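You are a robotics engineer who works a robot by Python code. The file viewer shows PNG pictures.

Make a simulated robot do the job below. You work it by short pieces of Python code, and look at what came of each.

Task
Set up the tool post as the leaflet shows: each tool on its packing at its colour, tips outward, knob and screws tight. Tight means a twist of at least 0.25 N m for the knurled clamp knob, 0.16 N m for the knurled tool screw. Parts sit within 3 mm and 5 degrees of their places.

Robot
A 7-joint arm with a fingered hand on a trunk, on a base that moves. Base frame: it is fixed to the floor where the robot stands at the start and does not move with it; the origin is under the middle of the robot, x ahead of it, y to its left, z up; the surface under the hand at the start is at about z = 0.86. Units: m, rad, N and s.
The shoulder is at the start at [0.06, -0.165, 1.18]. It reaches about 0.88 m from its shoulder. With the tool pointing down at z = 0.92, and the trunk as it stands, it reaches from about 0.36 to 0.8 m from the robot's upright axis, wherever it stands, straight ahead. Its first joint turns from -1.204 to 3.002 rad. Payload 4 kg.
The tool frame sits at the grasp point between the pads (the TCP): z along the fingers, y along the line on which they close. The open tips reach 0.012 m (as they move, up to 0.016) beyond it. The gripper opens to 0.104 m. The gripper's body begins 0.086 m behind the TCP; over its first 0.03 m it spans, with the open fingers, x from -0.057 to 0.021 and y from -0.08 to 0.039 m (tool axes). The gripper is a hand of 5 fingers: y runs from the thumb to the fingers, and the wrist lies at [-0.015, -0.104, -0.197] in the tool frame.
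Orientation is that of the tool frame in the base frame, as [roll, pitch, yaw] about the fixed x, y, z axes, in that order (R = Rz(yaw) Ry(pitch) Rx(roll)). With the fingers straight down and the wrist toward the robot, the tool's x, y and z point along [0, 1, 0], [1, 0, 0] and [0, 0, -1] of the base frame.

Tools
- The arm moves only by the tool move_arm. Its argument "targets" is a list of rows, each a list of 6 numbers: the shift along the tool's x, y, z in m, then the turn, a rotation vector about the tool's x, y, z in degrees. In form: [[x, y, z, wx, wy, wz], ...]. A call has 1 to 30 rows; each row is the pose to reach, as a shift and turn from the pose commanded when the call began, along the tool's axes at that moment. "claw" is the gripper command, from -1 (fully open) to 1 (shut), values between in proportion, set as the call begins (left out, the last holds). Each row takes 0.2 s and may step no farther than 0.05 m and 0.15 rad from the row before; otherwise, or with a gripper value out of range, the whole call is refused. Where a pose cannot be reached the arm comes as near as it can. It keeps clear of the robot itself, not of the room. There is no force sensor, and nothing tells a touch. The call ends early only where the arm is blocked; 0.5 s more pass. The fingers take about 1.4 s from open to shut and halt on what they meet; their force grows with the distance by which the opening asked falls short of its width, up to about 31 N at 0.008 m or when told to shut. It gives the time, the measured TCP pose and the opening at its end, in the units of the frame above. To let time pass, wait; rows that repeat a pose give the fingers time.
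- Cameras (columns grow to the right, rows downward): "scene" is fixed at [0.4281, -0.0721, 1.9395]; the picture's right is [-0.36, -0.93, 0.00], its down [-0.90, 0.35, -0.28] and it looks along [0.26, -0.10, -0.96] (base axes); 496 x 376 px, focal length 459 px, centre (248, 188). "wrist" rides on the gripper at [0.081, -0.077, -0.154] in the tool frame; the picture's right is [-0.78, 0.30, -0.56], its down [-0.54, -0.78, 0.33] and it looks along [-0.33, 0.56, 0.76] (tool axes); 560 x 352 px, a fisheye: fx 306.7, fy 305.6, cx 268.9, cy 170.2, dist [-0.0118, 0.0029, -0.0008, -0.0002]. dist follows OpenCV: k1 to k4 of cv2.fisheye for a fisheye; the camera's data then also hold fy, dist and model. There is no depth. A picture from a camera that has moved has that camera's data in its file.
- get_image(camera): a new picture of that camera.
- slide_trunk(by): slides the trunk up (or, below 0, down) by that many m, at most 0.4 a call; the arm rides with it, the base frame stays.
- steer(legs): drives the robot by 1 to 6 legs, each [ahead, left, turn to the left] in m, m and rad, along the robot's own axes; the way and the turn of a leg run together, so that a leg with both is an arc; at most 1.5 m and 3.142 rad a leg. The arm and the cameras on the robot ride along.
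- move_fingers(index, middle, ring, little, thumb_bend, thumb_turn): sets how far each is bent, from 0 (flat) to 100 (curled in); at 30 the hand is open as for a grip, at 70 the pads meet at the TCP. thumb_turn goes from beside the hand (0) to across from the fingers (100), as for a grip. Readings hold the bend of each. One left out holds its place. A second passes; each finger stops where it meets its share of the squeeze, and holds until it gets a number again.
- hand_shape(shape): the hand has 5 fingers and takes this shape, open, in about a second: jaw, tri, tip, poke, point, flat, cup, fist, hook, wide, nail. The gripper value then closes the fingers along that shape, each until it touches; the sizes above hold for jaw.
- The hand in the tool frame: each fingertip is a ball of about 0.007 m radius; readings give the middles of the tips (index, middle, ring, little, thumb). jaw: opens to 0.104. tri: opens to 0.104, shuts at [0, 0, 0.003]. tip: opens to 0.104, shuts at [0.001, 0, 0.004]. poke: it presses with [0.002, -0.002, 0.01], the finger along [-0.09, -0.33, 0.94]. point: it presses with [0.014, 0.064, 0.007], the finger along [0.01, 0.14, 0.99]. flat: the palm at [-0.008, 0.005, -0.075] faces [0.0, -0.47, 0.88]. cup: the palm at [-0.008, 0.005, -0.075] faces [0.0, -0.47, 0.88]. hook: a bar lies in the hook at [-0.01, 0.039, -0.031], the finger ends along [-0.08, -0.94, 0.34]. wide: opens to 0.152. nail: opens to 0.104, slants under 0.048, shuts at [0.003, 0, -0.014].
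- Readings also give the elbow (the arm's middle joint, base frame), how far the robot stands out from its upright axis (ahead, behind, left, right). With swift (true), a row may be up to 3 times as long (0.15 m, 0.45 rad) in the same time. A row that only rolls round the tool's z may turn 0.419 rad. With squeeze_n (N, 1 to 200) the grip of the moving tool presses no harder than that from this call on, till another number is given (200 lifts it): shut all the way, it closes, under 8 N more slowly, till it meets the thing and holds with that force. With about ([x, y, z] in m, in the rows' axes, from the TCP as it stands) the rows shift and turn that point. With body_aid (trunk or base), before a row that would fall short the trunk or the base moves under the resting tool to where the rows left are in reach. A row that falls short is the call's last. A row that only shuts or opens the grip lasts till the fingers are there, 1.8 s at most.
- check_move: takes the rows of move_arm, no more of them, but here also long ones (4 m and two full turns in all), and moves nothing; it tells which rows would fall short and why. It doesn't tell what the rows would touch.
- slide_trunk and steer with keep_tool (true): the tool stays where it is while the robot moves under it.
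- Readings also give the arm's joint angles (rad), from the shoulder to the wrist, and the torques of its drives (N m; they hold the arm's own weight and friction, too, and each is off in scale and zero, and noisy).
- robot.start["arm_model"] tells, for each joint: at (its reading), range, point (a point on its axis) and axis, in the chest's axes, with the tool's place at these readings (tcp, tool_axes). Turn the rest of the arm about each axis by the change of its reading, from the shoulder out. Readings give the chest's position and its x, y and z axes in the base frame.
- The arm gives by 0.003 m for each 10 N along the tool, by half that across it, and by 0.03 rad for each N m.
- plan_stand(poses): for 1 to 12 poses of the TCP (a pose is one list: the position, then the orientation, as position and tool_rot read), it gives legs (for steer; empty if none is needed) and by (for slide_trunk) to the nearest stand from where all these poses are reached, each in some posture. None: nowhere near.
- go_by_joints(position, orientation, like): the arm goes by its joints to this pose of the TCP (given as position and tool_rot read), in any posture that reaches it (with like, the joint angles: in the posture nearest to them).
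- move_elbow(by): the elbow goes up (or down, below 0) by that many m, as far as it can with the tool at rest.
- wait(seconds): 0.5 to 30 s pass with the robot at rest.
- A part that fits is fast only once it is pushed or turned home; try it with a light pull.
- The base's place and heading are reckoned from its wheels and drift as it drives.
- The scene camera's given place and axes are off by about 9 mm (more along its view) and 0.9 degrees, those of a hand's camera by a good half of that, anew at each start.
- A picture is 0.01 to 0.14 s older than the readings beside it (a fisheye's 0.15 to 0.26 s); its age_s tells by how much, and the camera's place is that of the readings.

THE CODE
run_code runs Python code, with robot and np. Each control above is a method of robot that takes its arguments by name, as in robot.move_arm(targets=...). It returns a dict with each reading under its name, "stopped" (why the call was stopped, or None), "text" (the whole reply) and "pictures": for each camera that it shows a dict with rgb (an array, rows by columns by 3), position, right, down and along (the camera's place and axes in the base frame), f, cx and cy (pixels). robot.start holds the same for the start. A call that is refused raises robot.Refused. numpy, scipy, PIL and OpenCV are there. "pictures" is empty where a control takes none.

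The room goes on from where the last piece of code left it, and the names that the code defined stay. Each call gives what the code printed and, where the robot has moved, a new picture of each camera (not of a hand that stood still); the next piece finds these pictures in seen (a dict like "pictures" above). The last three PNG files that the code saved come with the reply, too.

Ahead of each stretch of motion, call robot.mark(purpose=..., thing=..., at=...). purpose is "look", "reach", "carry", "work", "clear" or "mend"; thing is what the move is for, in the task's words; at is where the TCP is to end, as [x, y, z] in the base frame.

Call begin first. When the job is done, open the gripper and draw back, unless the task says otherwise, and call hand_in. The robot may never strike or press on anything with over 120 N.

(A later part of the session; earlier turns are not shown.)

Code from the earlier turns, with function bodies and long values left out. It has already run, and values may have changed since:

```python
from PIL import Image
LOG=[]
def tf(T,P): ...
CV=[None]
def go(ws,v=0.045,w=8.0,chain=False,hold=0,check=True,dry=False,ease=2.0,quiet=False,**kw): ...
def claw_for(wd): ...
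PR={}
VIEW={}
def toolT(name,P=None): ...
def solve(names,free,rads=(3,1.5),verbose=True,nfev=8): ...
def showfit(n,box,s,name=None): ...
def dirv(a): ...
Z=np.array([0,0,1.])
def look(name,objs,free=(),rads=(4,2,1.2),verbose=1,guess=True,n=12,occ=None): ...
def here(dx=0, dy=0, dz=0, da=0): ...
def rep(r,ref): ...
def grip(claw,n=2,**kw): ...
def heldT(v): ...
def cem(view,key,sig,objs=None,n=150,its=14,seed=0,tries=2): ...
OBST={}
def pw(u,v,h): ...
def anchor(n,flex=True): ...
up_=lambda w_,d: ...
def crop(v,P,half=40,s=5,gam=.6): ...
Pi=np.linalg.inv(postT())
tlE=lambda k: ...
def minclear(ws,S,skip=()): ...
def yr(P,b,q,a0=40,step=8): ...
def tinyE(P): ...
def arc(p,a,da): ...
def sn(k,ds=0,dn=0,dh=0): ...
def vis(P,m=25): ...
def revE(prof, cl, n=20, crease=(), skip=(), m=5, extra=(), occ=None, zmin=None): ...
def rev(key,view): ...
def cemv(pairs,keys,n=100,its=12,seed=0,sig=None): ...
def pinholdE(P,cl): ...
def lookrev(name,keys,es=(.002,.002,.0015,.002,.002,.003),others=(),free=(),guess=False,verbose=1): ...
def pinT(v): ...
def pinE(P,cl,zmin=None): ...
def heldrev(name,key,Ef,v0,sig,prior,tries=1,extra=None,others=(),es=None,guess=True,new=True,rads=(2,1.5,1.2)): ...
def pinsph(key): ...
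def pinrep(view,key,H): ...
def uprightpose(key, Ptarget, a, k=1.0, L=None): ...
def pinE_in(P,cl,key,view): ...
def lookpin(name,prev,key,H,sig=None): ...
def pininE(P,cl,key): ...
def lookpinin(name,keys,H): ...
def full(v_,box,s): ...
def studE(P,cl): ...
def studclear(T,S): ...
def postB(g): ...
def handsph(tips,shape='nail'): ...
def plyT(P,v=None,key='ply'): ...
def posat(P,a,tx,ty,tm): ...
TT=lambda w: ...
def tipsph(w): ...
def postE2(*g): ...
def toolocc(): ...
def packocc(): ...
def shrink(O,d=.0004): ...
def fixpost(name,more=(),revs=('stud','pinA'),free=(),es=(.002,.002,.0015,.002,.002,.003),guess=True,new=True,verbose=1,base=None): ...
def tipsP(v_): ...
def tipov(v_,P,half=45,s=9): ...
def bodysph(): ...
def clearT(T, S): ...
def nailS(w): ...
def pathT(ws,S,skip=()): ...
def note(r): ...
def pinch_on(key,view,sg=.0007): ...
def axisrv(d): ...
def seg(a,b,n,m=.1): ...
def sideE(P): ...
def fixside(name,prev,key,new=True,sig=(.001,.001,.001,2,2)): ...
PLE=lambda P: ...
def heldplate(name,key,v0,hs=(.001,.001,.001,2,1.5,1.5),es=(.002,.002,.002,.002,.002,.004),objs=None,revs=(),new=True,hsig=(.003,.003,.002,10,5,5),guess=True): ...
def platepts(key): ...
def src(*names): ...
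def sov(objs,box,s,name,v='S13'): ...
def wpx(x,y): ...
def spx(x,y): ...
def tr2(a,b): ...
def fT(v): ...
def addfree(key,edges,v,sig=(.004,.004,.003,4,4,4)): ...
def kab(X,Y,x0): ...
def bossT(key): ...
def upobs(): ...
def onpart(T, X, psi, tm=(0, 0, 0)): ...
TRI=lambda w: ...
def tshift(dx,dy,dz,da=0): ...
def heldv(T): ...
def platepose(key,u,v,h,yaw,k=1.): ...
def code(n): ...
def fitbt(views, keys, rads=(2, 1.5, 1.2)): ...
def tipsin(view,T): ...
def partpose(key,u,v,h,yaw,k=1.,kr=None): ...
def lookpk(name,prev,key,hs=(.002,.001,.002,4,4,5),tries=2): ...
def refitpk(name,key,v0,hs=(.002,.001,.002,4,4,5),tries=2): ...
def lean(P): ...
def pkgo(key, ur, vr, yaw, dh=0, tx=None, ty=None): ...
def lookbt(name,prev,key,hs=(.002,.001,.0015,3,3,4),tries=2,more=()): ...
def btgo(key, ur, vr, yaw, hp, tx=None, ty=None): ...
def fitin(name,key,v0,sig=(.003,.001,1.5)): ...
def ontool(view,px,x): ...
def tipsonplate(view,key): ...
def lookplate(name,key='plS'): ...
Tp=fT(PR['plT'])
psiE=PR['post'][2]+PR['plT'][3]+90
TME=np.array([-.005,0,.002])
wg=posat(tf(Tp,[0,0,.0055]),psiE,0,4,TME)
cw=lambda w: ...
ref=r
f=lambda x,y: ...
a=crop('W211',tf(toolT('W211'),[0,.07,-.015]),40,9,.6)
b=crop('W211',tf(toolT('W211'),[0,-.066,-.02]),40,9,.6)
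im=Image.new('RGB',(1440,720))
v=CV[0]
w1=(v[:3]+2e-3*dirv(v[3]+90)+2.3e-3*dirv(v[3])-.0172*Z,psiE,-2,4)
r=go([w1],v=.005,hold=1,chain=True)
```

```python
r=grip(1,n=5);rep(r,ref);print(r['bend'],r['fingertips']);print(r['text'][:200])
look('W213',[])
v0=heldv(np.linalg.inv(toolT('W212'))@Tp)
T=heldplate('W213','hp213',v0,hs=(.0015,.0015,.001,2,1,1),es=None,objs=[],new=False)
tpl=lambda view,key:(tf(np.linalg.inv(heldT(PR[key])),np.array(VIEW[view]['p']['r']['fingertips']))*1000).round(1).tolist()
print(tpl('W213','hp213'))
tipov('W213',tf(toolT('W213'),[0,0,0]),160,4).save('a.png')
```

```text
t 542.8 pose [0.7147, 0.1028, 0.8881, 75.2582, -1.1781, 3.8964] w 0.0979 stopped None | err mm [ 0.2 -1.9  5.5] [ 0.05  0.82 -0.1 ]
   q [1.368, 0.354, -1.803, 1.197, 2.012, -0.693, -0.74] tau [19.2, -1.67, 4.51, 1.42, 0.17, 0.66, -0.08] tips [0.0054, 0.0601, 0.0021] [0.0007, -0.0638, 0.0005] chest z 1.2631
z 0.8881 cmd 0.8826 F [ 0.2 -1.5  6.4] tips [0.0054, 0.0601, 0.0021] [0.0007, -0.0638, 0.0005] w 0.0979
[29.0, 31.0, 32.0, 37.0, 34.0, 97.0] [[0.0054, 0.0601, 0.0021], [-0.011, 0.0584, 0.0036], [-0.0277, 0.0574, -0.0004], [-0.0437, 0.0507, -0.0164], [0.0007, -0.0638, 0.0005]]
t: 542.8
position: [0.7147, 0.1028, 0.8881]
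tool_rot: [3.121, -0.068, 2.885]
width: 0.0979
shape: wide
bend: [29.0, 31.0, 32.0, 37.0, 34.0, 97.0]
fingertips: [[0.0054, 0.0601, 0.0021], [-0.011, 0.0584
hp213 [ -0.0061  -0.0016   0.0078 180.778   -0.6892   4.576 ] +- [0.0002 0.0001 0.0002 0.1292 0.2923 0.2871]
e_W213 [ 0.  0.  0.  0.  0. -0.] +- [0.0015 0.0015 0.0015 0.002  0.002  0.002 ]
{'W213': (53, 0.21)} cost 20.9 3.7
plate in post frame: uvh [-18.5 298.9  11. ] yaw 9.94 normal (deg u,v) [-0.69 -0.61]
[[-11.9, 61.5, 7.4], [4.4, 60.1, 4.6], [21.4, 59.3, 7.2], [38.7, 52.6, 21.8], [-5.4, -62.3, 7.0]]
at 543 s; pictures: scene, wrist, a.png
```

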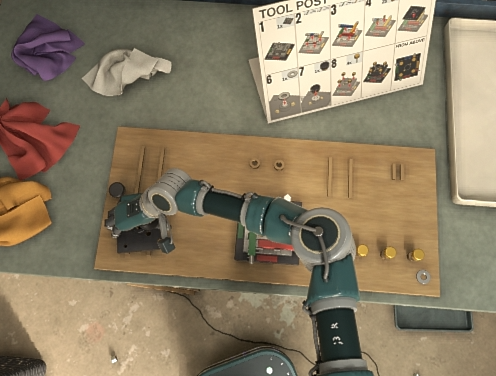

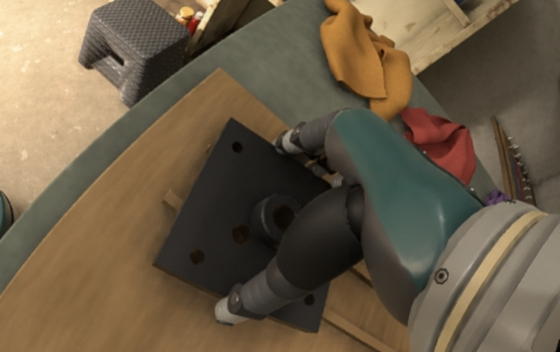

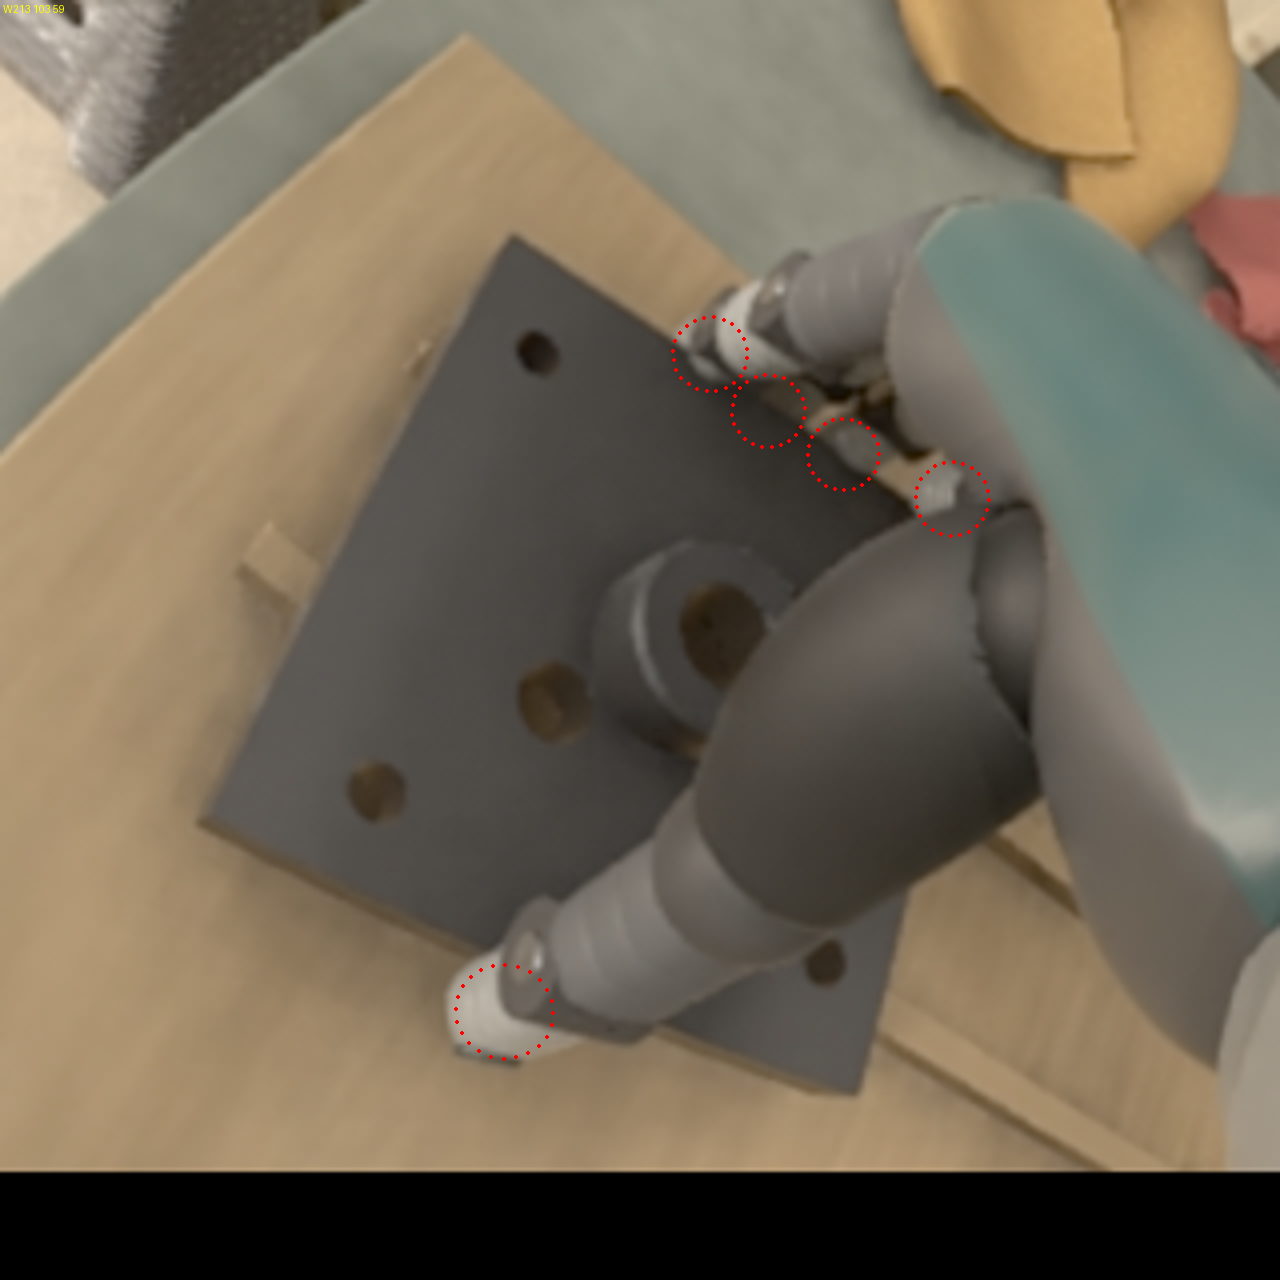

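```python
robot.mark(purpose='carry',thing='top plate',at=[float(x) for x in posat(pw(0,0,55),psiE+80,0,4,TME)[0]])
r=go([here(0,0,.020)],v=.004,hold=0,chain=True);rep(r,ref);print(r['bend'],r['fingertips'])
T=heldplate('W214','hp214',PR['hp213'],hs=(.0015,.0015,.003,2,3,3),es=None,objs=[])
print(tpl('W214','hp214'))
tipov('W214',tf(toolT('W214'),[0,0,0]),160,4).save('a.png')
```

```text
t 544.9 pose [0.7152, 0.1045, 0.9012, 74.9003, -1.6932, 3.6675] w 0.0577 stopped None | err mm [ 0.7 -0.2 -1.4] [-0.3   0.31 -0.33]
   q [1.393, 0.374, -1.798, 1.241, 1.997, -0.691, -0.702] tau [25.53, -0.4, 8.35, 1.43, 0.48, 1.21, -0.15] tips [0.0051, 0.0362, 0.0051] [-0.002, -0.0429, 0.003] chest z 1.2622
z 0.9012 cmd 0.9026 F [-0.5  1.1 -4.5] tips [0.0051, 0.0362, 0.0051] [-0.002, -0.0429, 0.003] w 0.0577
[47.0, 46.0, 46.0, 57.0, 49.0, 100.0] [[0.0051, 0.0362, 0.0051], [-0.0099, 0.0369, 0.0056], [-0.0271, 0.0397, 0.0002], [-0.0424, 0.0256, -0.0118], [-0.002, -0.0429, 0.003]]
hp214 [ -0.0061  -0.0026   0.0073 180.0292  -3.0186  -0.9589] +- [0.0004 0.0005 0.0014 0.4406 1.6285 0.7089]
e_W214 [-0.  0. -0.  0. -0.  0.] +- [0.0015 0.0015 0.0015 0.002  0.002  0.002 ]
{'W214': (13, 0.11)} cost 2.3 1.6
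plate in post frame: uvh [-17.3 298.2  24.2] yaw 10.43 normal (deg u,v) [4.42 2.24]
[[-11.3, 38.6, 4.0], [3.7, 39.3, 3.8], [20.8, 41.8, 9.6], [35.9, 27.1, 21.1], [-4.2, -40.5, 2.1]]
at 545 s; pictures: scene, wrist, a.png
```

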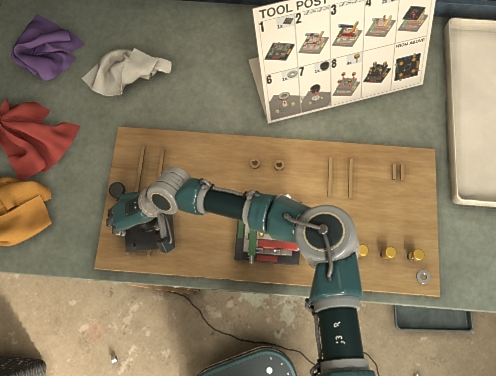

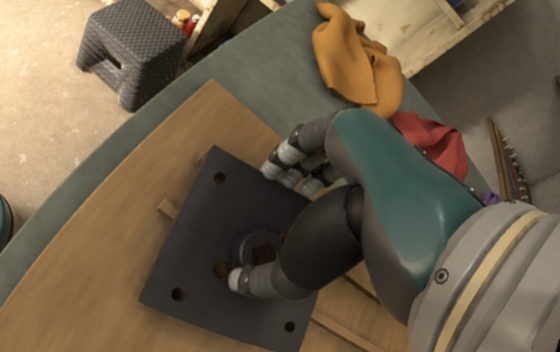

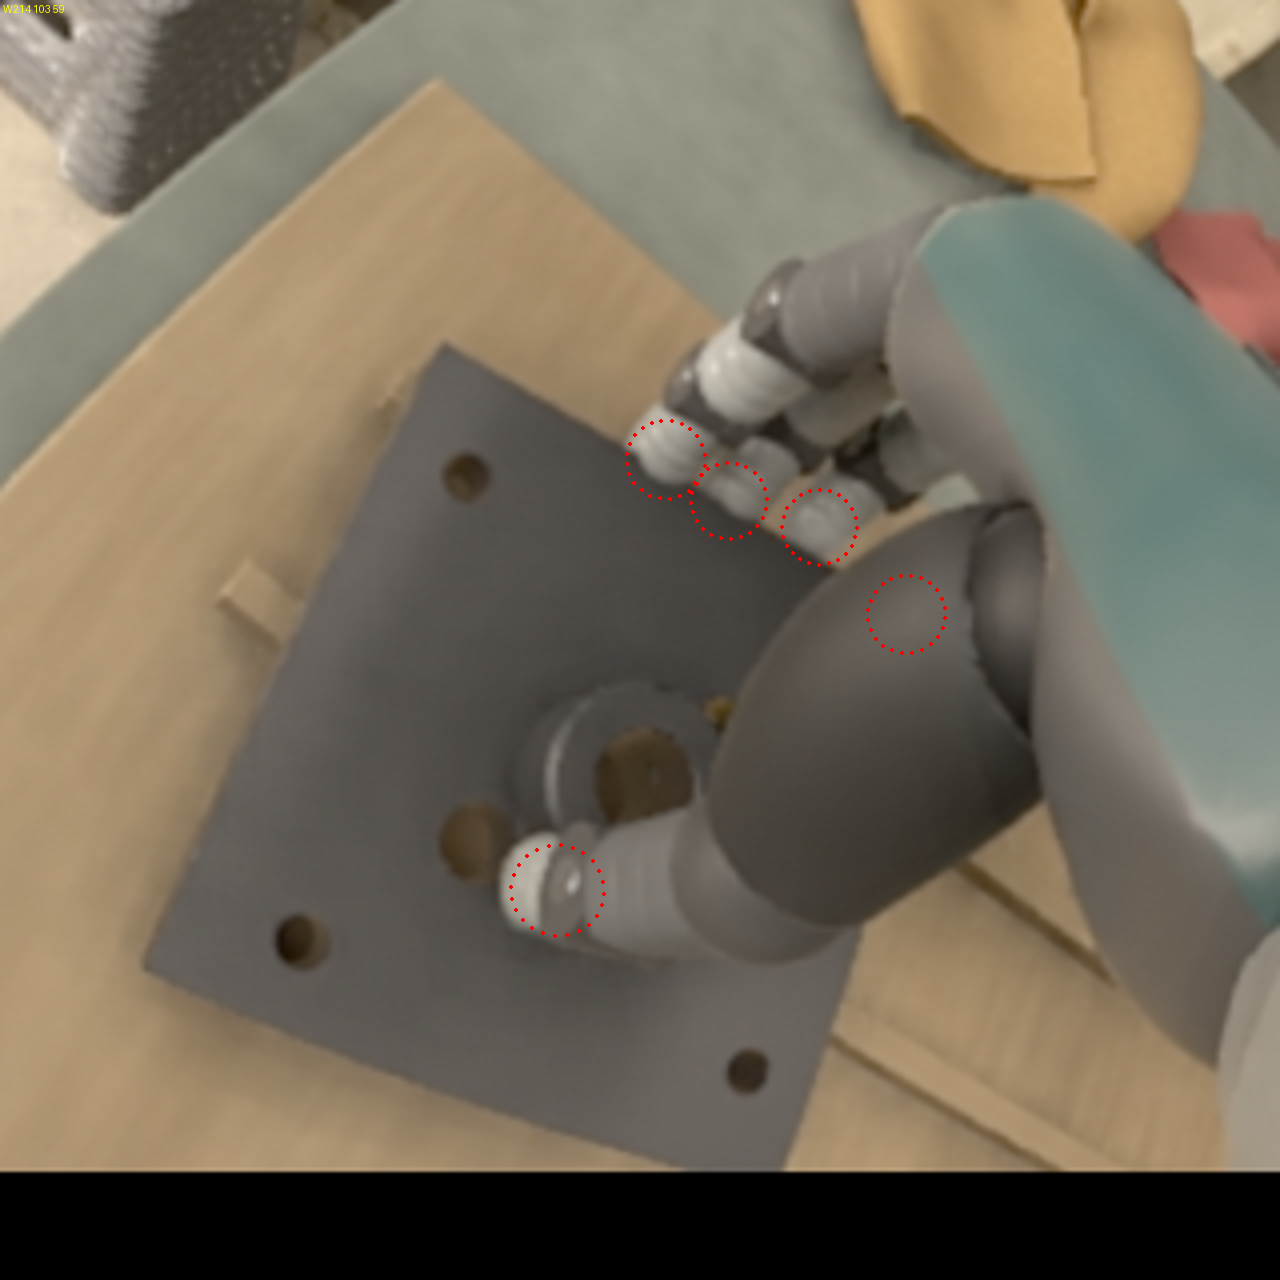

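```python
T=heldplate('W214','hp214',np.r_[-.006,-.022,.016,180,-8,2],hs=(.003,.004,.005,3,6,3),es=None,objs=[],new=False,hsig=(.01,.01,.01,10,10,10))
print(tpl('W214','hp214'))
print('corner heights',(tf(T,np.array([[a,b,0] for a in(-.056,.056) for b in(-.056,.056)]))*1000).round(1))
showfit('W214',(100,80,380,352),4,'a.png')
```

```text
hp214 [ -0.0084  -0.0208   0.0205 178.9352   6.5754   6.0048] +- [0.0001 0.0001 0.0002 0.1251 0.4358 0.2717]
e_W214 [ 0.  0.  0.  0. -0. -0.] +- [0.0015 0.0015 0.0015 0.002  0.002  0.002 ]
{'W214': (60, 0.17)} cost 17.3 2.6
plate in post frame: uvh [-12.7 280.9  10.4] yaw 11.32 normal (deg u,v) [-0.55 -8.5 ]
[[-10.8, 58.7, 9.9], [4.1, 58.9, 7.8], [21.8, 61.8, 11.1], [38.0, 48.7, 23.0], [-4.9, -19.8, 20.5]]
corner heights [[-56.4 215.6   0.2]
 [-78.8 324.2  16.2]
 [ 53.3 237.6   4.5]
 [ 30.9 346.2  20.6]]
at 545 s; pictures: a.png
```

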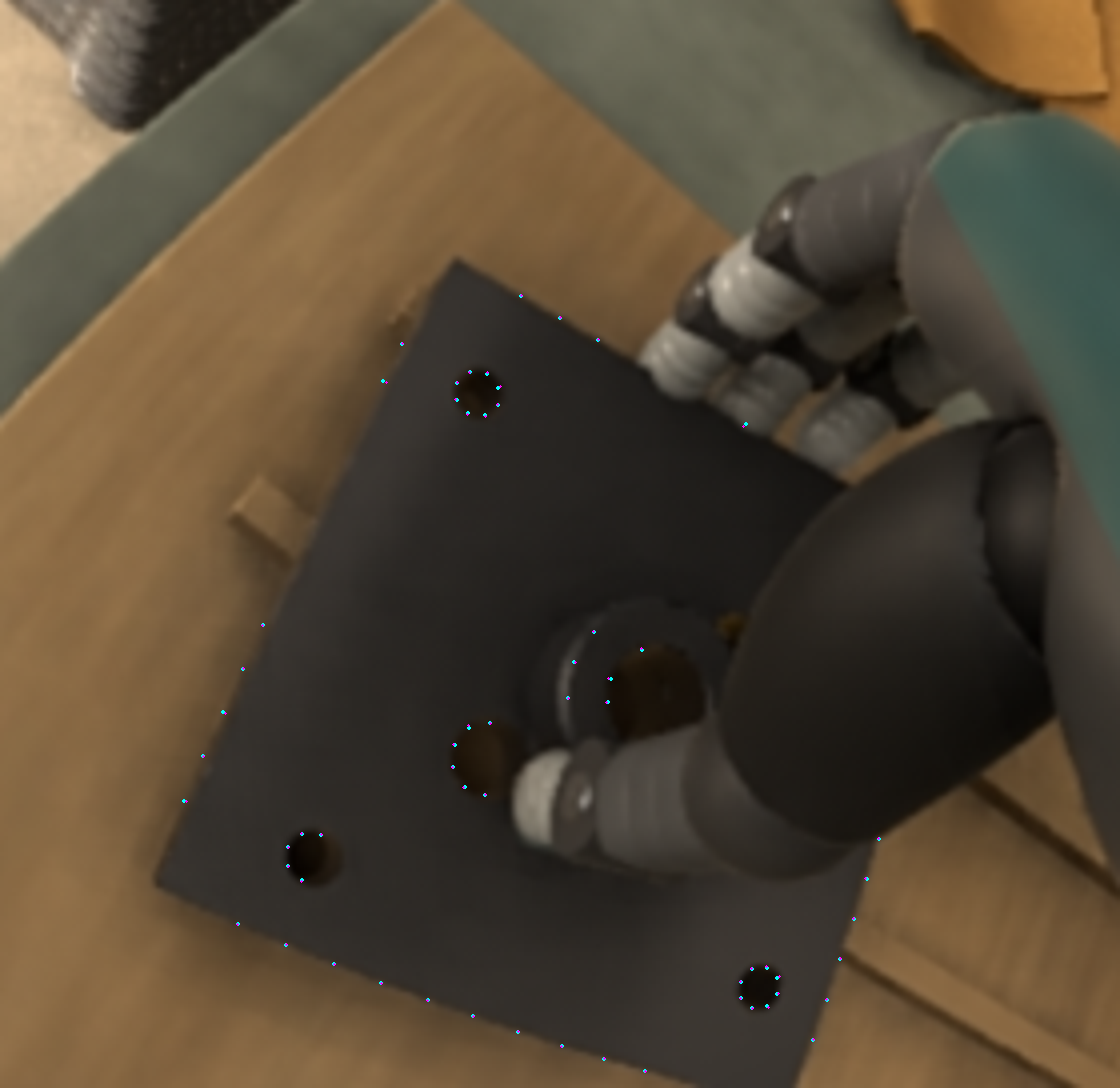

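```python
for l in LOG:
    if 396<l['t']<425 or 507<l['t']<521: print(l['t'],l['shape'],l['width'],(np.array(l['fingertips'])[[0,1,4]]*1000).round(1).tolist(),[round(x,4) for x in l['position']],l['bend'],l['joint torques'][0])
for k in ['158','159','160','161','165','166','167','168','202','203']:
    print(k,VIEW['W'+k]['p']['r'].get('t'),bossT('hp'+k),tipsonplate('W'+k,'hp'+k))
ims=[full(v,(160,110,360,310),3) for v in ('W165','W166','W167','W202','W203','W204')]
im=Image.new('RGB',(1800,1200))
for i,x in enumerate(ims): im.paste(x,((i%3)*600,(i//3)*600))
im=Image.fromarray((255*(np.array(im)/255)**.65).astype(np.uint8));im.save('a.png')
```

```text
396.9 nail 0.022 [[2.0, 19.1, -12.9], [-9.2, -4.4, -46.9], [2.4, -18.4, -15.4]] [0.6898, -0.0463, 0.9579] [71.0, 93.0, 95.0, 96.0, 50.0, 100.0] 22.33
397.8 tri 0.0958 [[8.8, 56.2, 4.2], [-9.1, 54.4, 5.1], [0.7, -58.6, 2.0]] [0.6899, -0.0459, 0.9576] [32.0, 33.0, 95.0, 96.0, 34.0, 97.0] 23.28
399.4 tri 0.04 [[8.1, 25.9, 3.5], [-8.6, 25.1, 3.3], [-0.4, -24.5, 2.7]] [0.6836, -0.0461, 0.9156] [55.0, 57.0, 96.0, 97.0, 55.0, 100.0] 22.56
400.8 tri 0.0412 [[8.3, 27.4, 4.6], [-8.8, 28.2, 3.7], [-0.2, -28.9, 2.7]] [0.6872, -0.0464, 0.8957] [54.0, 54.0, 95.0, 96.0, 54.0, 100.0] 21.49
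402.9 tri 0.0168 [[9.5, 15.7, 4.5], [-11.6, 14.9, 2.7], [0.1, -21.4, 2.9]] [0.6877, -0.0466, 0.8956] [63.0, 64.0, 100.0, 100.0, 60.0, 100.0] 20.29
404.6 tri 0.0163 [[9.5, 15.7, 4.5], [-10.6, 15.7, 3.8], [1.5, -20.4, 3.6]] [0.6876, -0.0424, 0.9145] [62.0, 64.0, 100.0, 100.0, 60.0, 100.0] 30.01
408.9 tri 0.0003 [[8.8, 3.1, 2.9], [-10.0, 0.3, 1.8], [0.2, 2.3, 0.5]] [0.6065, -0.1778, 1.0003] [71.0, 72.0, 100.0, 100.0, 75.0, 100.0] 12.29
411.1 tri 0.0437 [[9.4, 29.0, 3.9], [-8.8, 29.3, 3.8], [0.0, -29.6, 3.3]] [0.656, -0.0441, 0.9115] [53.0, 53.0, 95.0, 96.0, 53.0, 100.0] 18.72
412.6 tri 0.0393 [[9.0, 26.1, 3.7], [-8.3, 26.2, 3.6], [0.4, -26.8, 2.9]] [0.6566, -0.0443, 0.9013] [56.0, 55.0, 95.0, 96.0, 55.0, 100.0] 18.39
413.9 tri 0.0372 [[9.0, 26.1, 3.7], [-8.3, 26.2, 3.6], [0.4, -26.8, 2.9]] [0.6573, -0.0446, 0.9027] [55.0, 55.0, 95.0, 96.0, 56.0, 100.0] 11.02
416.0 tri 0.0189 [[9.8, 16.6, 3.7], [-8.9, 15.7, 4.2], [-0.3, -20.5, 2.6]] [0.6544, -0.0469, 0.9011] [63.0, 63.0, 100.0, 100.0, 59.0, 100.0] 7.95
417.7 tri 0.0173 [[8.3, 17.1, 3.9], [-8.4, 17.1, 3.3], [-0.3, -20.5, 2.6]] [0.6509, -0.039, 0.9043] [62.0, 62.0, 100.0, 100.0, 61.0, 100.0] 24.06
420.2 tri 0.0171 [[9.4, 15.9, 4.0], [-12.4, 15.8, 3.9], [0.6, -19.3, 3.1]] [0.7063, 0.1122, 0.9159] [62.0, 63.0, 100.0, 100.0, 60.0, 100.0] 29.21
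421.4 tri 0.018 [[10.4, 15.9, 3.6], [-4.0, 17.9, 3.7], [0.7, -20.6, 2.4]] [0.7062, 0.1103, 0.905] [63.0, 61.0, 100.0, 100.0, 59.0, 100.0] 20.17
508.0 fingers 0.1124 [[7.1, 58.8, 1.2], [-11.0, 54.1, -2.7], [0.3, -68.1, -1.1]] [0.7025, 0.1118, 0.9272] [32.0, 35.0, 100.0, 100.0, 19.0, 99.0] 22.96
508.8 fingers 0.1237 [[7.3, 70.3, -3.2], [-10.4, 69.9, 1.0], [0.3, -68.1, -1.1]] [0.7024, 0.1118, 0.9272] [22.0, 24.0, 100.0, 100.0, 15.0, 97.0] 22.89
509.7 tri 0.1018 [[8.9, 57.5, 3.2], [-8.5, 59.9, 3.9], [0.8, -59.2, 2.2]] [0.7024, 0.1118, 0.9272] [30.0, 30.0, 97.0, 97.0, 32.0, 97.0] 22.8
511.6 tri 0.0909 [[8.8, 48.2, 5.7], [-7.2, 51.8, 4.8], [0.2, -50.9, 2.4]] [0.7162, 0.1306, 0.9113] [36.0, 37.0, 95.0, 96.0, 36.0, 98.0] 24.15
513.1 tri 0.0875 [[7.9, 49.5, 4.0], [-7.2, 51.8, 4.8], [0.2, -51.9, 2.9]] [0.7137, 0.1281, 0.895] [37.0, 36.0, 95.0, 96.0, 37.0, 98.0] 23.46
515.0 tri 0.0633 [[9.2, 39.2, 3.5], [-8.4, 39.9, 3.5], [-0.1, -42.5, 3.3]] [0.7134, 0.1298, 0.8946] [45.0, 45.0, 99.0, 100.0, 48.0, 99.0] 21.31
516.8 tri 0.0187 [[6.4, 12.3, 1.9], [-9.6, 9.9, -0.8], [2.7, 4.6, -4.7]] [0.7144, 0.1291, 0.9126] [69.0, 71.0, 100.0, 100.0, 79.0, 100.0] 24.35
519.2 tri 0.0701 [[8.4, 42.5, 3.4], [-8.9, 41.6, 3.3], [-0.3, -43.1, 2.6]] [0.7224, 0.0973, 0.924] [43.0, 43.0, 95.0, 96.0, 43.0, 99.0] 22.07
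520.1 nail 0.0959 [[-0.5, 58.9, 2.5], [-8.4, -3.0, -46.4], [-0.4, -59.8, 1.0]] [0.7222, 0.0969, 0.9239] [31.0, 92.0, 95.0, 96.0, 35.0, 98.0] 22.87
158 400.8 [ 0.4 -0.7 -0.7] [[-25.7, 13.9, 20.7], [-14.3, 26.7, 21.0], [20.5, -19.4, 22.3]]
159 402.9 [ 1.3 -0.1 -0.5] [[-17.1, 5.2, 20.8], [-1.7, 19.7, 22.3], [15.9, -14.2, 22.3]]
160 404.6 [1.1 0.5 0.7] [[-17.0, 4.1, 22.4], [-3.3, 18.9, 22.4], [15.0, -14.5, 22.6]]
161 408.9 [ 1.5 -0.3  0.4] [[-7.3, -3.7, 23.6], [6.6, 9.3, 23.6], [-1.2, 2.6, 25.5]]
165 416.0 [ 0.3 -0.4 -0.9] [[-3.1, 19.3, 21.2], [14.1, 11.9, 20.4], [-6.5, -19.0, 22.3]]
166 417.7 [-0.4  0.3  0.6] [[-2.6, 18.9, 23.4], [13.1, 13.2, 22.9], [-7.2, -19.5, 23.1]]
167 420.2 [-0.8  1.   2.5] [[-6.0, 17.1, 24.9], [15.0, 11.3, 24.2], [-6.7, -19.2, 24.7]]
168 421.4 [0.9 0.  1.3] [[-4.9, 17.9, 24.0], [9.5, 15.9, 23.3], [-5.5, -19.9, 24.3]]
202 515.0 [ -1.7 -22.4  -5.2] [[-11.2, 59.2, 6.7], [6.4, 59.9, 6.4], [-1.6, -21.3, 20.8]]
203 516.8 [ -1.6 -21.2  -6.3] [[-7.9, 32.1, 13.1], [8.2, 29.8, 15.4], [-4.0, 25.3, 20.6]]
at 545 s; pictures: a.png
```

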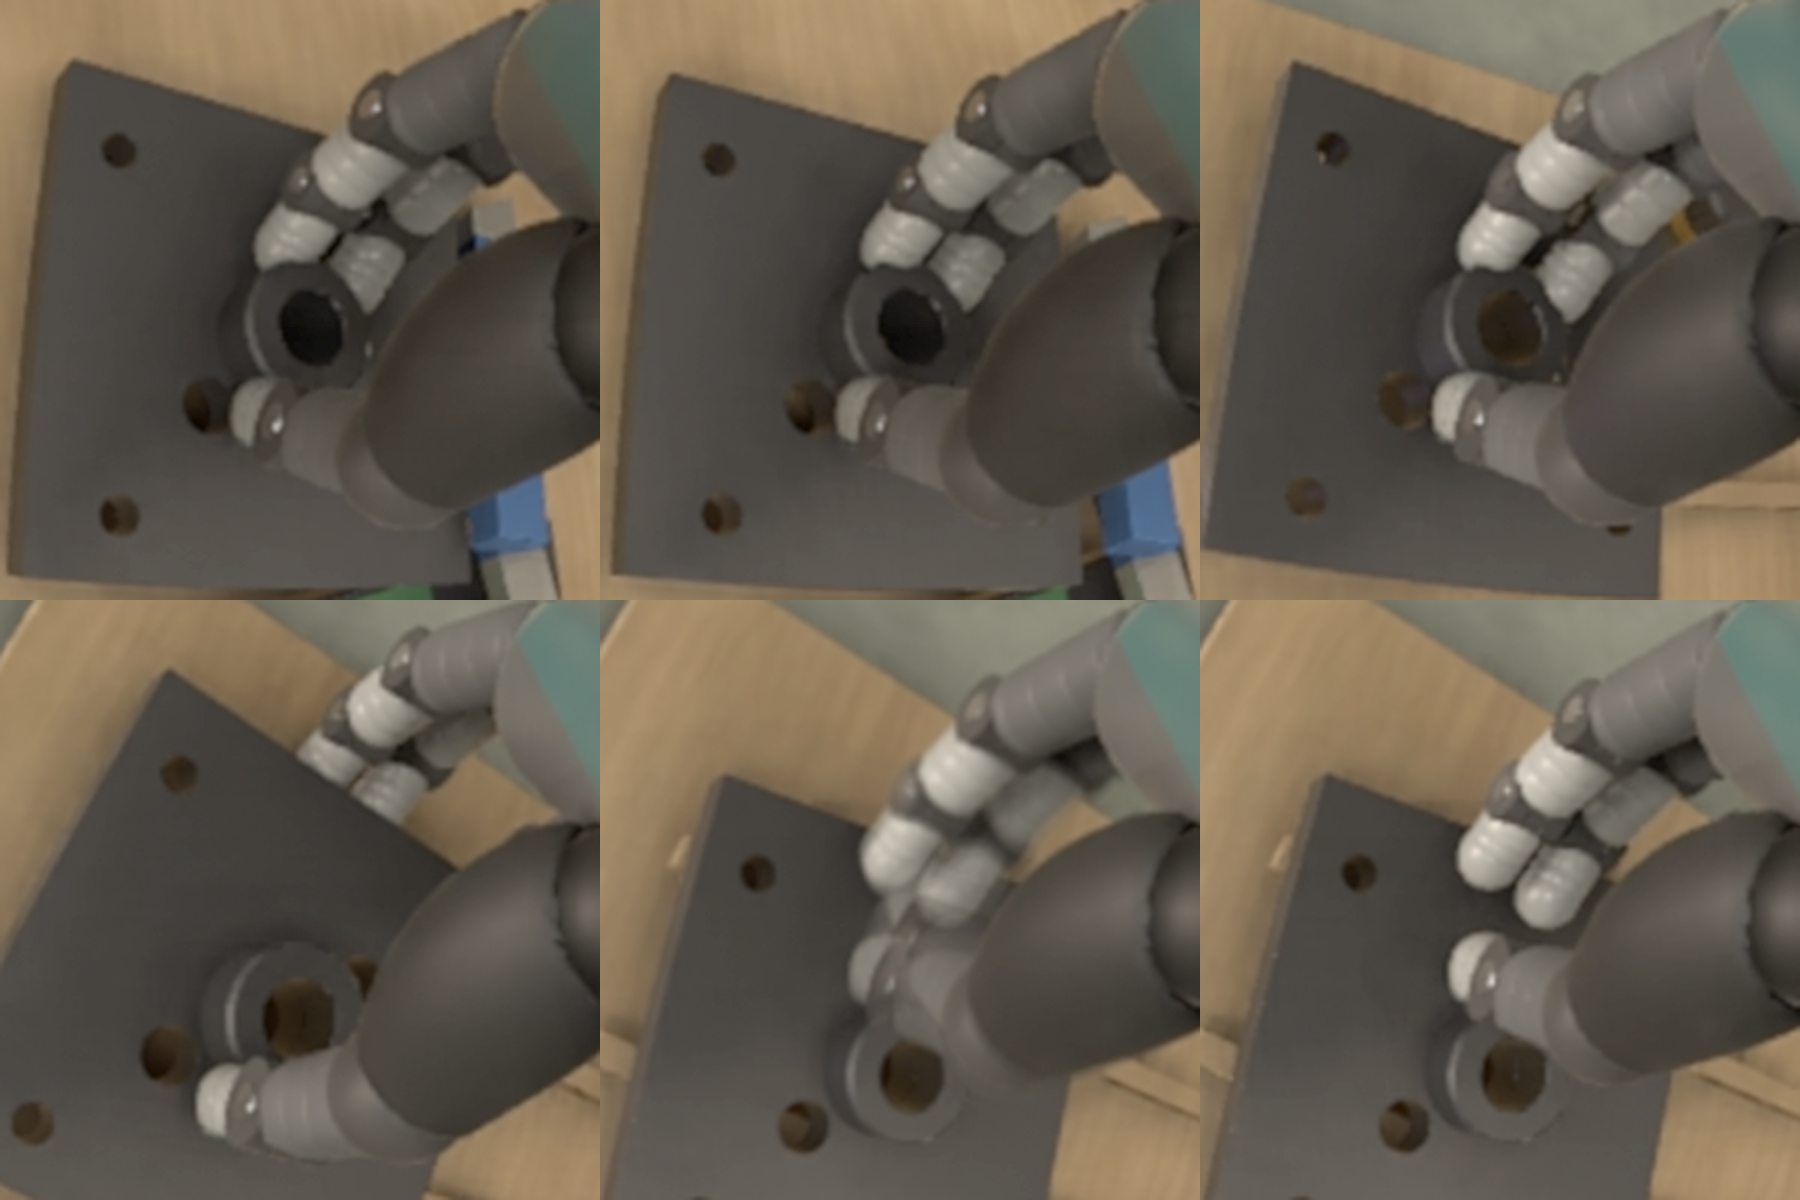

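```python
robot.mark(purpose='mend',thing='top plate (let it down flat on the rails)',at=[float(x) for x in here(0,.008,-.005)[0]])
r=go([here(0,.008,-.006)],v=.004,chain=True,ease=1);rep(r,ref)
r=go([here(0,0,.002)],v=.002,chain=True,ease=1,hold=1,claw=cw(.088));rep(r,ref);print(r['fingertips'])
look('W215',[])
full('W215',(100,60,400,352),4).save('a.png')
```

```text
t 546.2 pose [0.7173, 0.1065, 0.9012, 74.4703, -0.835, 3.5525] w 0.0589 stopped None | err mm [ 0.7 -5.9  4.6] [-0.73  1.16 -0.45]
   q [1.395, 0.344, -1.803, 1.208, 1.988, -0.7, -0.684] tau [20.27, -5.06, 6.36, 2.7, 0.36, 2.96, -0.26] tips [0.006, 0.034, 0.0054] [-0.0011, -0.0449, 0.0033] chest z 1.2624
z 0.9012 cmd 0.8966 F [ -7.  -12.1  10.2] tips [0.006, 0.034, 0.0054] [-0.0011, -0.0449, 0.0033] w 0.0589
t 548.1 pose [0.7178, 0.1124, 0.9025, 74.8411, -1.7504, 3.6675] w 0.0897 stopped None | err mm [ 1.2 -0.   3.9] [-0.36  0.25 -0.33]
   q [1.389, 0.349, -1.791, 1.213, 1.995, -0.696, -0.702] tau [20.25, -0.84, 5.3, 2.54, 0.25, 0.27, -0.14] tips [0.0061, 0.0514, 0.0037] [-0.0003, -0.0559, 0.0037] chest z 1.2613
z 0.9025 cmd 0.8986 F [2.3 0.7 2.9] tips [0.0061, 0.0514, 0.0037] [-0.0003, -0.0559, 0.0037] w 0.0897
[[0.0061, 0.0514, 0.0037], [-0.0108, 0.0511, 0.0042], [-0.0281, 0.0512, 0.0001], [-0.0435, 0.0511, -0.0162], [-0.0003, -0.0559, 0.0037]]
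at 548 s; pictures: scene, wrist, a.png
```

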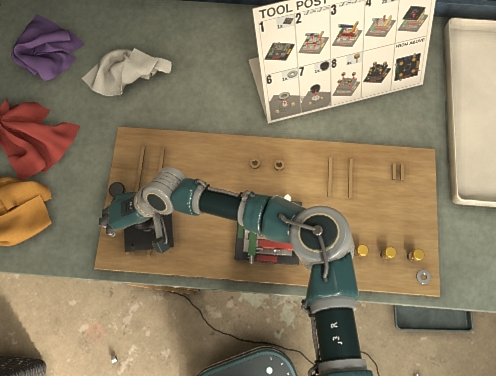

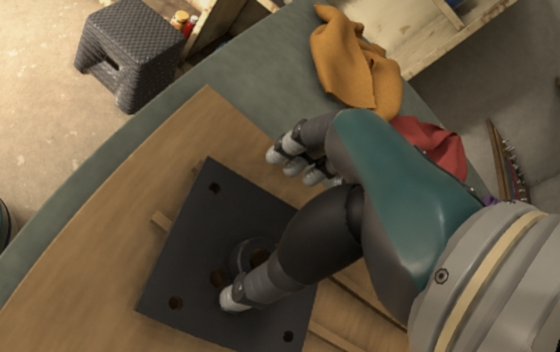

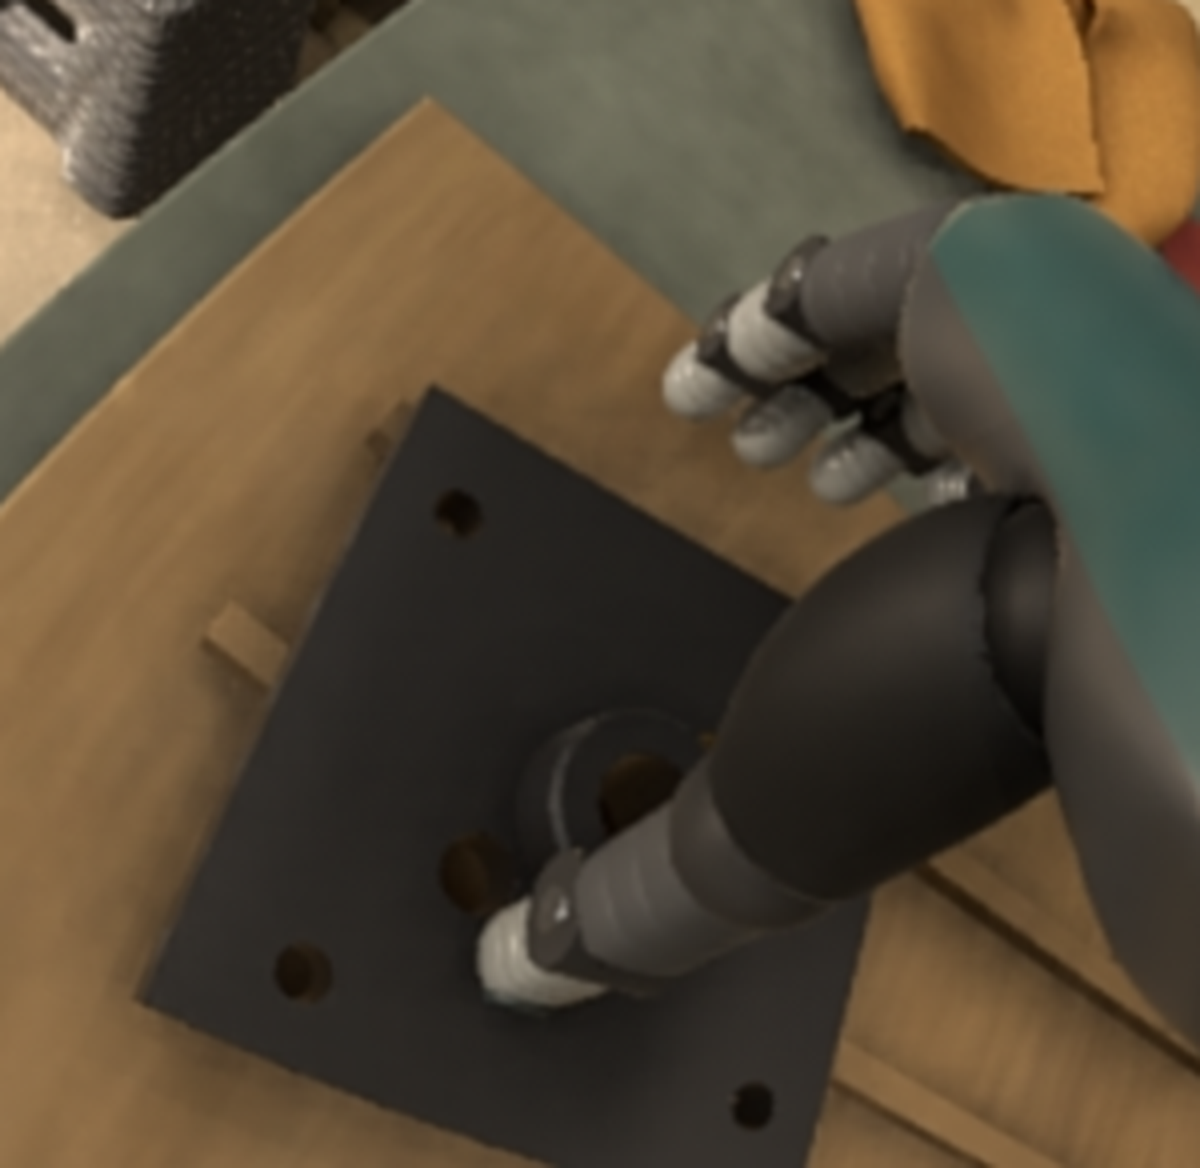

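```python
PR['e_W215'][:]=PR['e_W212']
addfree('plU',lambda P:PLE(P),np.r_[-.0127,.281,.0074,11.3,4,0],(.008,.008,.003,5,6,3))
cem('W215','plU',(.003,.003,.002,2,4,1),n=80,its=10,tries=1);VIEW['W215']['objs']=['plU'];solve(['W215'],['plU'],(2,1.5,1.2))
Tp=fT(PR['plU']);print(PR['plU']);print('corner heights',(tf(Pi@Tp,np.array([[a,b,0] for a in(-.056,.056) for b in(-.056,.056)]))*1000).round(1))
showfit('W215',(100,80,380,352),3,'a.png')
```

```text
plU [-0.0121  0.2826  0.0082 10.3798  0.0386 -0.6974] +- [0.0015 0.0015 0.0014 0.1714 0.2964 0.2516]
e_W215 [-0.     -0.     -0.0002 -0.      0.     -0.    ] +- [0.0015 0.0015 0.0013 0.002  0.002  0.002 ]
{'W215': (61, 0.18)} cost 16.9 0.7
[-0.0121  0.2826  0.0082 10.3798  0.0386 -0.6974]
corner heights [[-57.1 217.4   7.5]
 [-77.2 327.6   7.5]
 [ 53.1 237.6   8.8]
 [ 32.9 347.8   8.9]]
at 548 s; pictures: a.png
```

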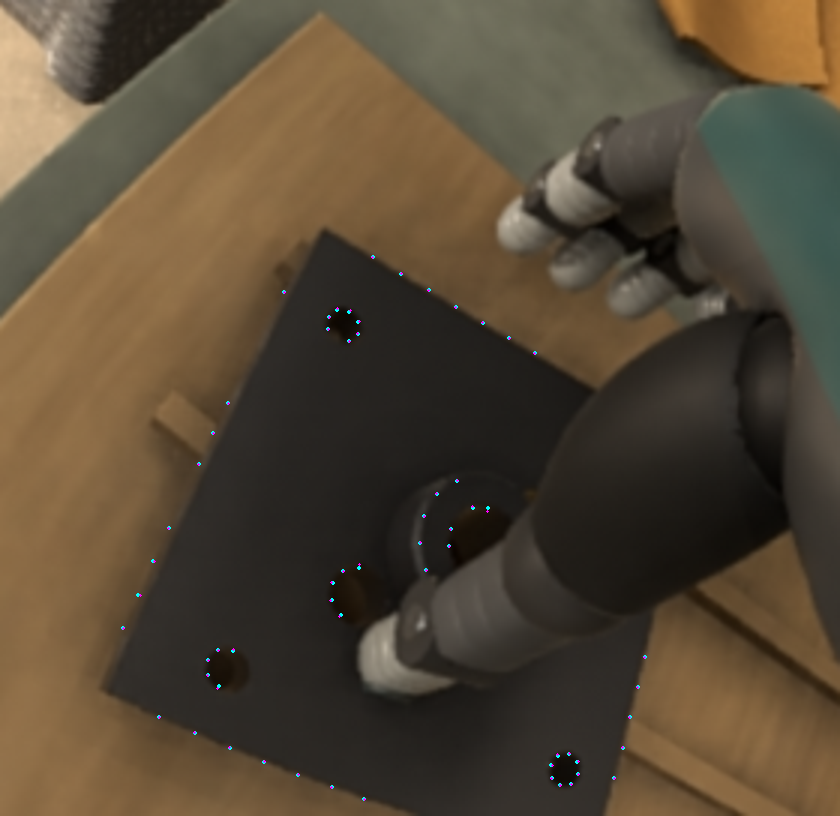

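```python
print('W214 IP',ontool('W214',(103+572/4,59+885/4),7),VIEW['W214']['p']['r']['fingertips'][4])
print('W215 IP',ontool('W215',(100+558/4,60+912/4),9),VIEW['W215']['p']['r']['fingertips'][4])
print('W213 IP',ontool('W213',(103+535/4,59+960/4),9),VIEW['W213']['p']['r']['fingertips'][4])
print('W165 IP',ontool('W165',(160+275/3,110+425/3),9),VIEW['W165']['p']['r']['fingertips'][4])
print('W167 IP',ontool('W167',(160+(1478-1200)/3,110+415/3),9),VIEW['W167']['p']['r']['fingertips'][4])
print('W202 IP',ontool('W202',(160+250/3,110+(1107-600)/3),9),VIEW['W202']['p']['r']['fingertips'][4])
print('W208 IP',ontool('W208',(247,277),11),VIEW['W208']['p']['r']['fingertips'][4])
print('W165 index DIP',ontool('W165',(160+302/3,110+183/3),16),'PIP',ontool('W165',(160+368/3,110+105/3),16),VIEW['W165']['p']['r']['fingertips'][0])
ims=[crop(v,tf(toolT(v),[0,-.005,-.005]),55,8,.55) for v in ('W165','W167')]
im=Image.new('RGB',(1760,880))
for i,x in enumerate(ims): im.paste(x,(i*880,0))
im.save('a.png')
```

```text
W214 IP [  7.  -46.7 -18.3] [-0.002, -0.0429, 0.003]
W215 IP [  9.  -52.1 -18.1] [-0.0003, -0.0559, 0.0037]
W213 IP [  9.  -58.4 -19.4] [0.0007, -0.0638, 0.0005]
W165 IP [  9.  -30.2 -17.2] [-0.0003, -0.0205, 0.0026]
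W167 IP [  9.  -28.1 -17. ] [0.0006, -0.0193, 0.0031]
W202 IP [  9.  -46.8 -18.8] [-0.0001, -0.0425, 0.0033]
W208 IP [ 11.  -46.9 -25.9] [0.0028, -0.0217, -0.015]
W165 index DIP [16.  27.6 -4. ] PIP [ 16.   41.2 -22.4] [0.0098, 0.0166, 0.0037]
at 548 s; pictures: a.png
```

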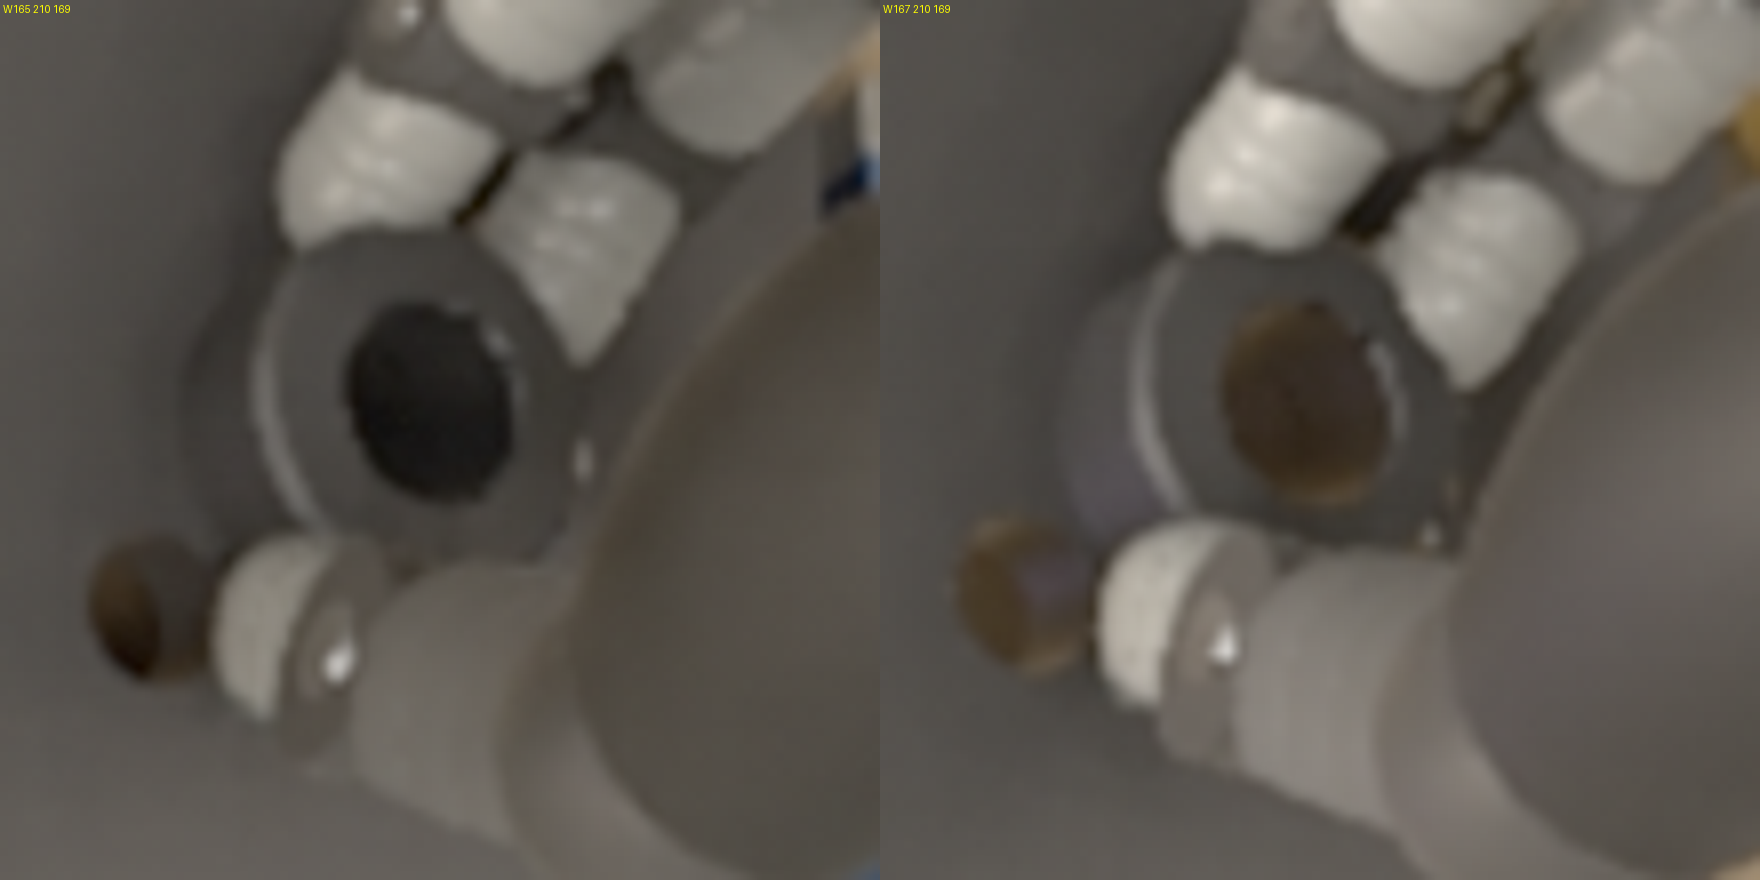

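```python
PR['plU'][2]=.0074;PR['plU'][4:]=0;Tp=fT(PR['plU']);OBST['plate']=(Tp,OBST['plate'][1])
psiT=PR['post'][2]+PR['plU'][3]+120;print(psiT)
TMT=np.array([.0005,-.0005,0.])
wg=posat(tf(Tp,[0,0,.0250]),psiT,0,0,TMT)
turn=-90-PR['plU'][3]
go([up_(wg,.02),wg,posat(pw(-5,155,25+15),psiT+turn,0,0,TMT),posat(pw(-5,155,25),psiT+turn,0,0,TMT),posat(pw(0,75,130),psiT+turn,0,0,TMT),posat(pw(0,0,130),psiT+turn,0,0,TMT),posat(pw(0,0,75),psiT+turn,0,0,TMT)],dry=True,chain=True)
robot.mark(purpose='mend',thing='top plate (grip its boss with three fingers)',at=[float(x) for x in wg[0]])
r=go([here(0,0,.016),up_(wg,.020)],v=.012,w=8,chain=True)
r=robot.hand_shape(shape='tri');note(r)
r=go([up_(wg,.009)],v=.005,hold=2,chain=True,claw=claw_for(.040));ref=r;print(r['fingertips'])
lookplate('W216','plU')
tipov('W216',tf(toolT('W216'),[0,0,0]),110,5).save('a.png')
```

```text
105.11283807334493
25 rows; every row is in reach
t 550.1 pose [0.7184, 0.0843, 0.922, 105.2173, 0.034, -0.1719] w 0.0853 stopped None | err mm [1.1 0.6 0.1] [ 0.1   0.03 -0.17]
   q [1.363, 0.293, -1.648, 1.011, 2.112, -1.121, -1.333] tau [24.74, -1.75, 6.43, 2.0, 0.5, 0.18, -0.14] tips [0.0061, 0.0514, 0.0037] [0.0002, -0.052, 0.0029] chest z 1.2637
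t 553.8 pose [0.717, 0.0839, 0.9111, 105.1027, 0.034, -0.0573] w 0.0399 stopped None | err mm [-0.3  0.2  0.2] [-0.01  0.03 -0.06]
   q [1.344, 0.286, -1.646, 0.995, 2.103, -1.114, -1.346] tau [24.85, -1.54, 6.26, 2.76, 0.55, 0.29, -0.11] tips [0.0084, 0.0269, 0.0035] [0.0003, -0.0282, 0.003] chest z 1.2637
[[0.0084, 0.0269, 0.0035], [-0.0091, 0.0255, 0.0034], [-0.0249, -0.0072, -0.0556], [-0.0367, -0.0078, -0.0617], [0.0003, -0.0282, 0.003]]
e_W216 [ 0.0009 -0.0002 -0.0012 -0.0007  0.0014  0.0035] +- [0.0001 0.0001 0.0002 0.0018 0.0019 0.0016]
{'W216': (87, 0.21)} cost 37.0 2.2
boss top in tool [0.2 0.1 7.1] tips [[8.4, 26.9, 3.5], [0.3, -28.2, 3.0]]
at 554 s; pictures: scene, wrist, a.png
```

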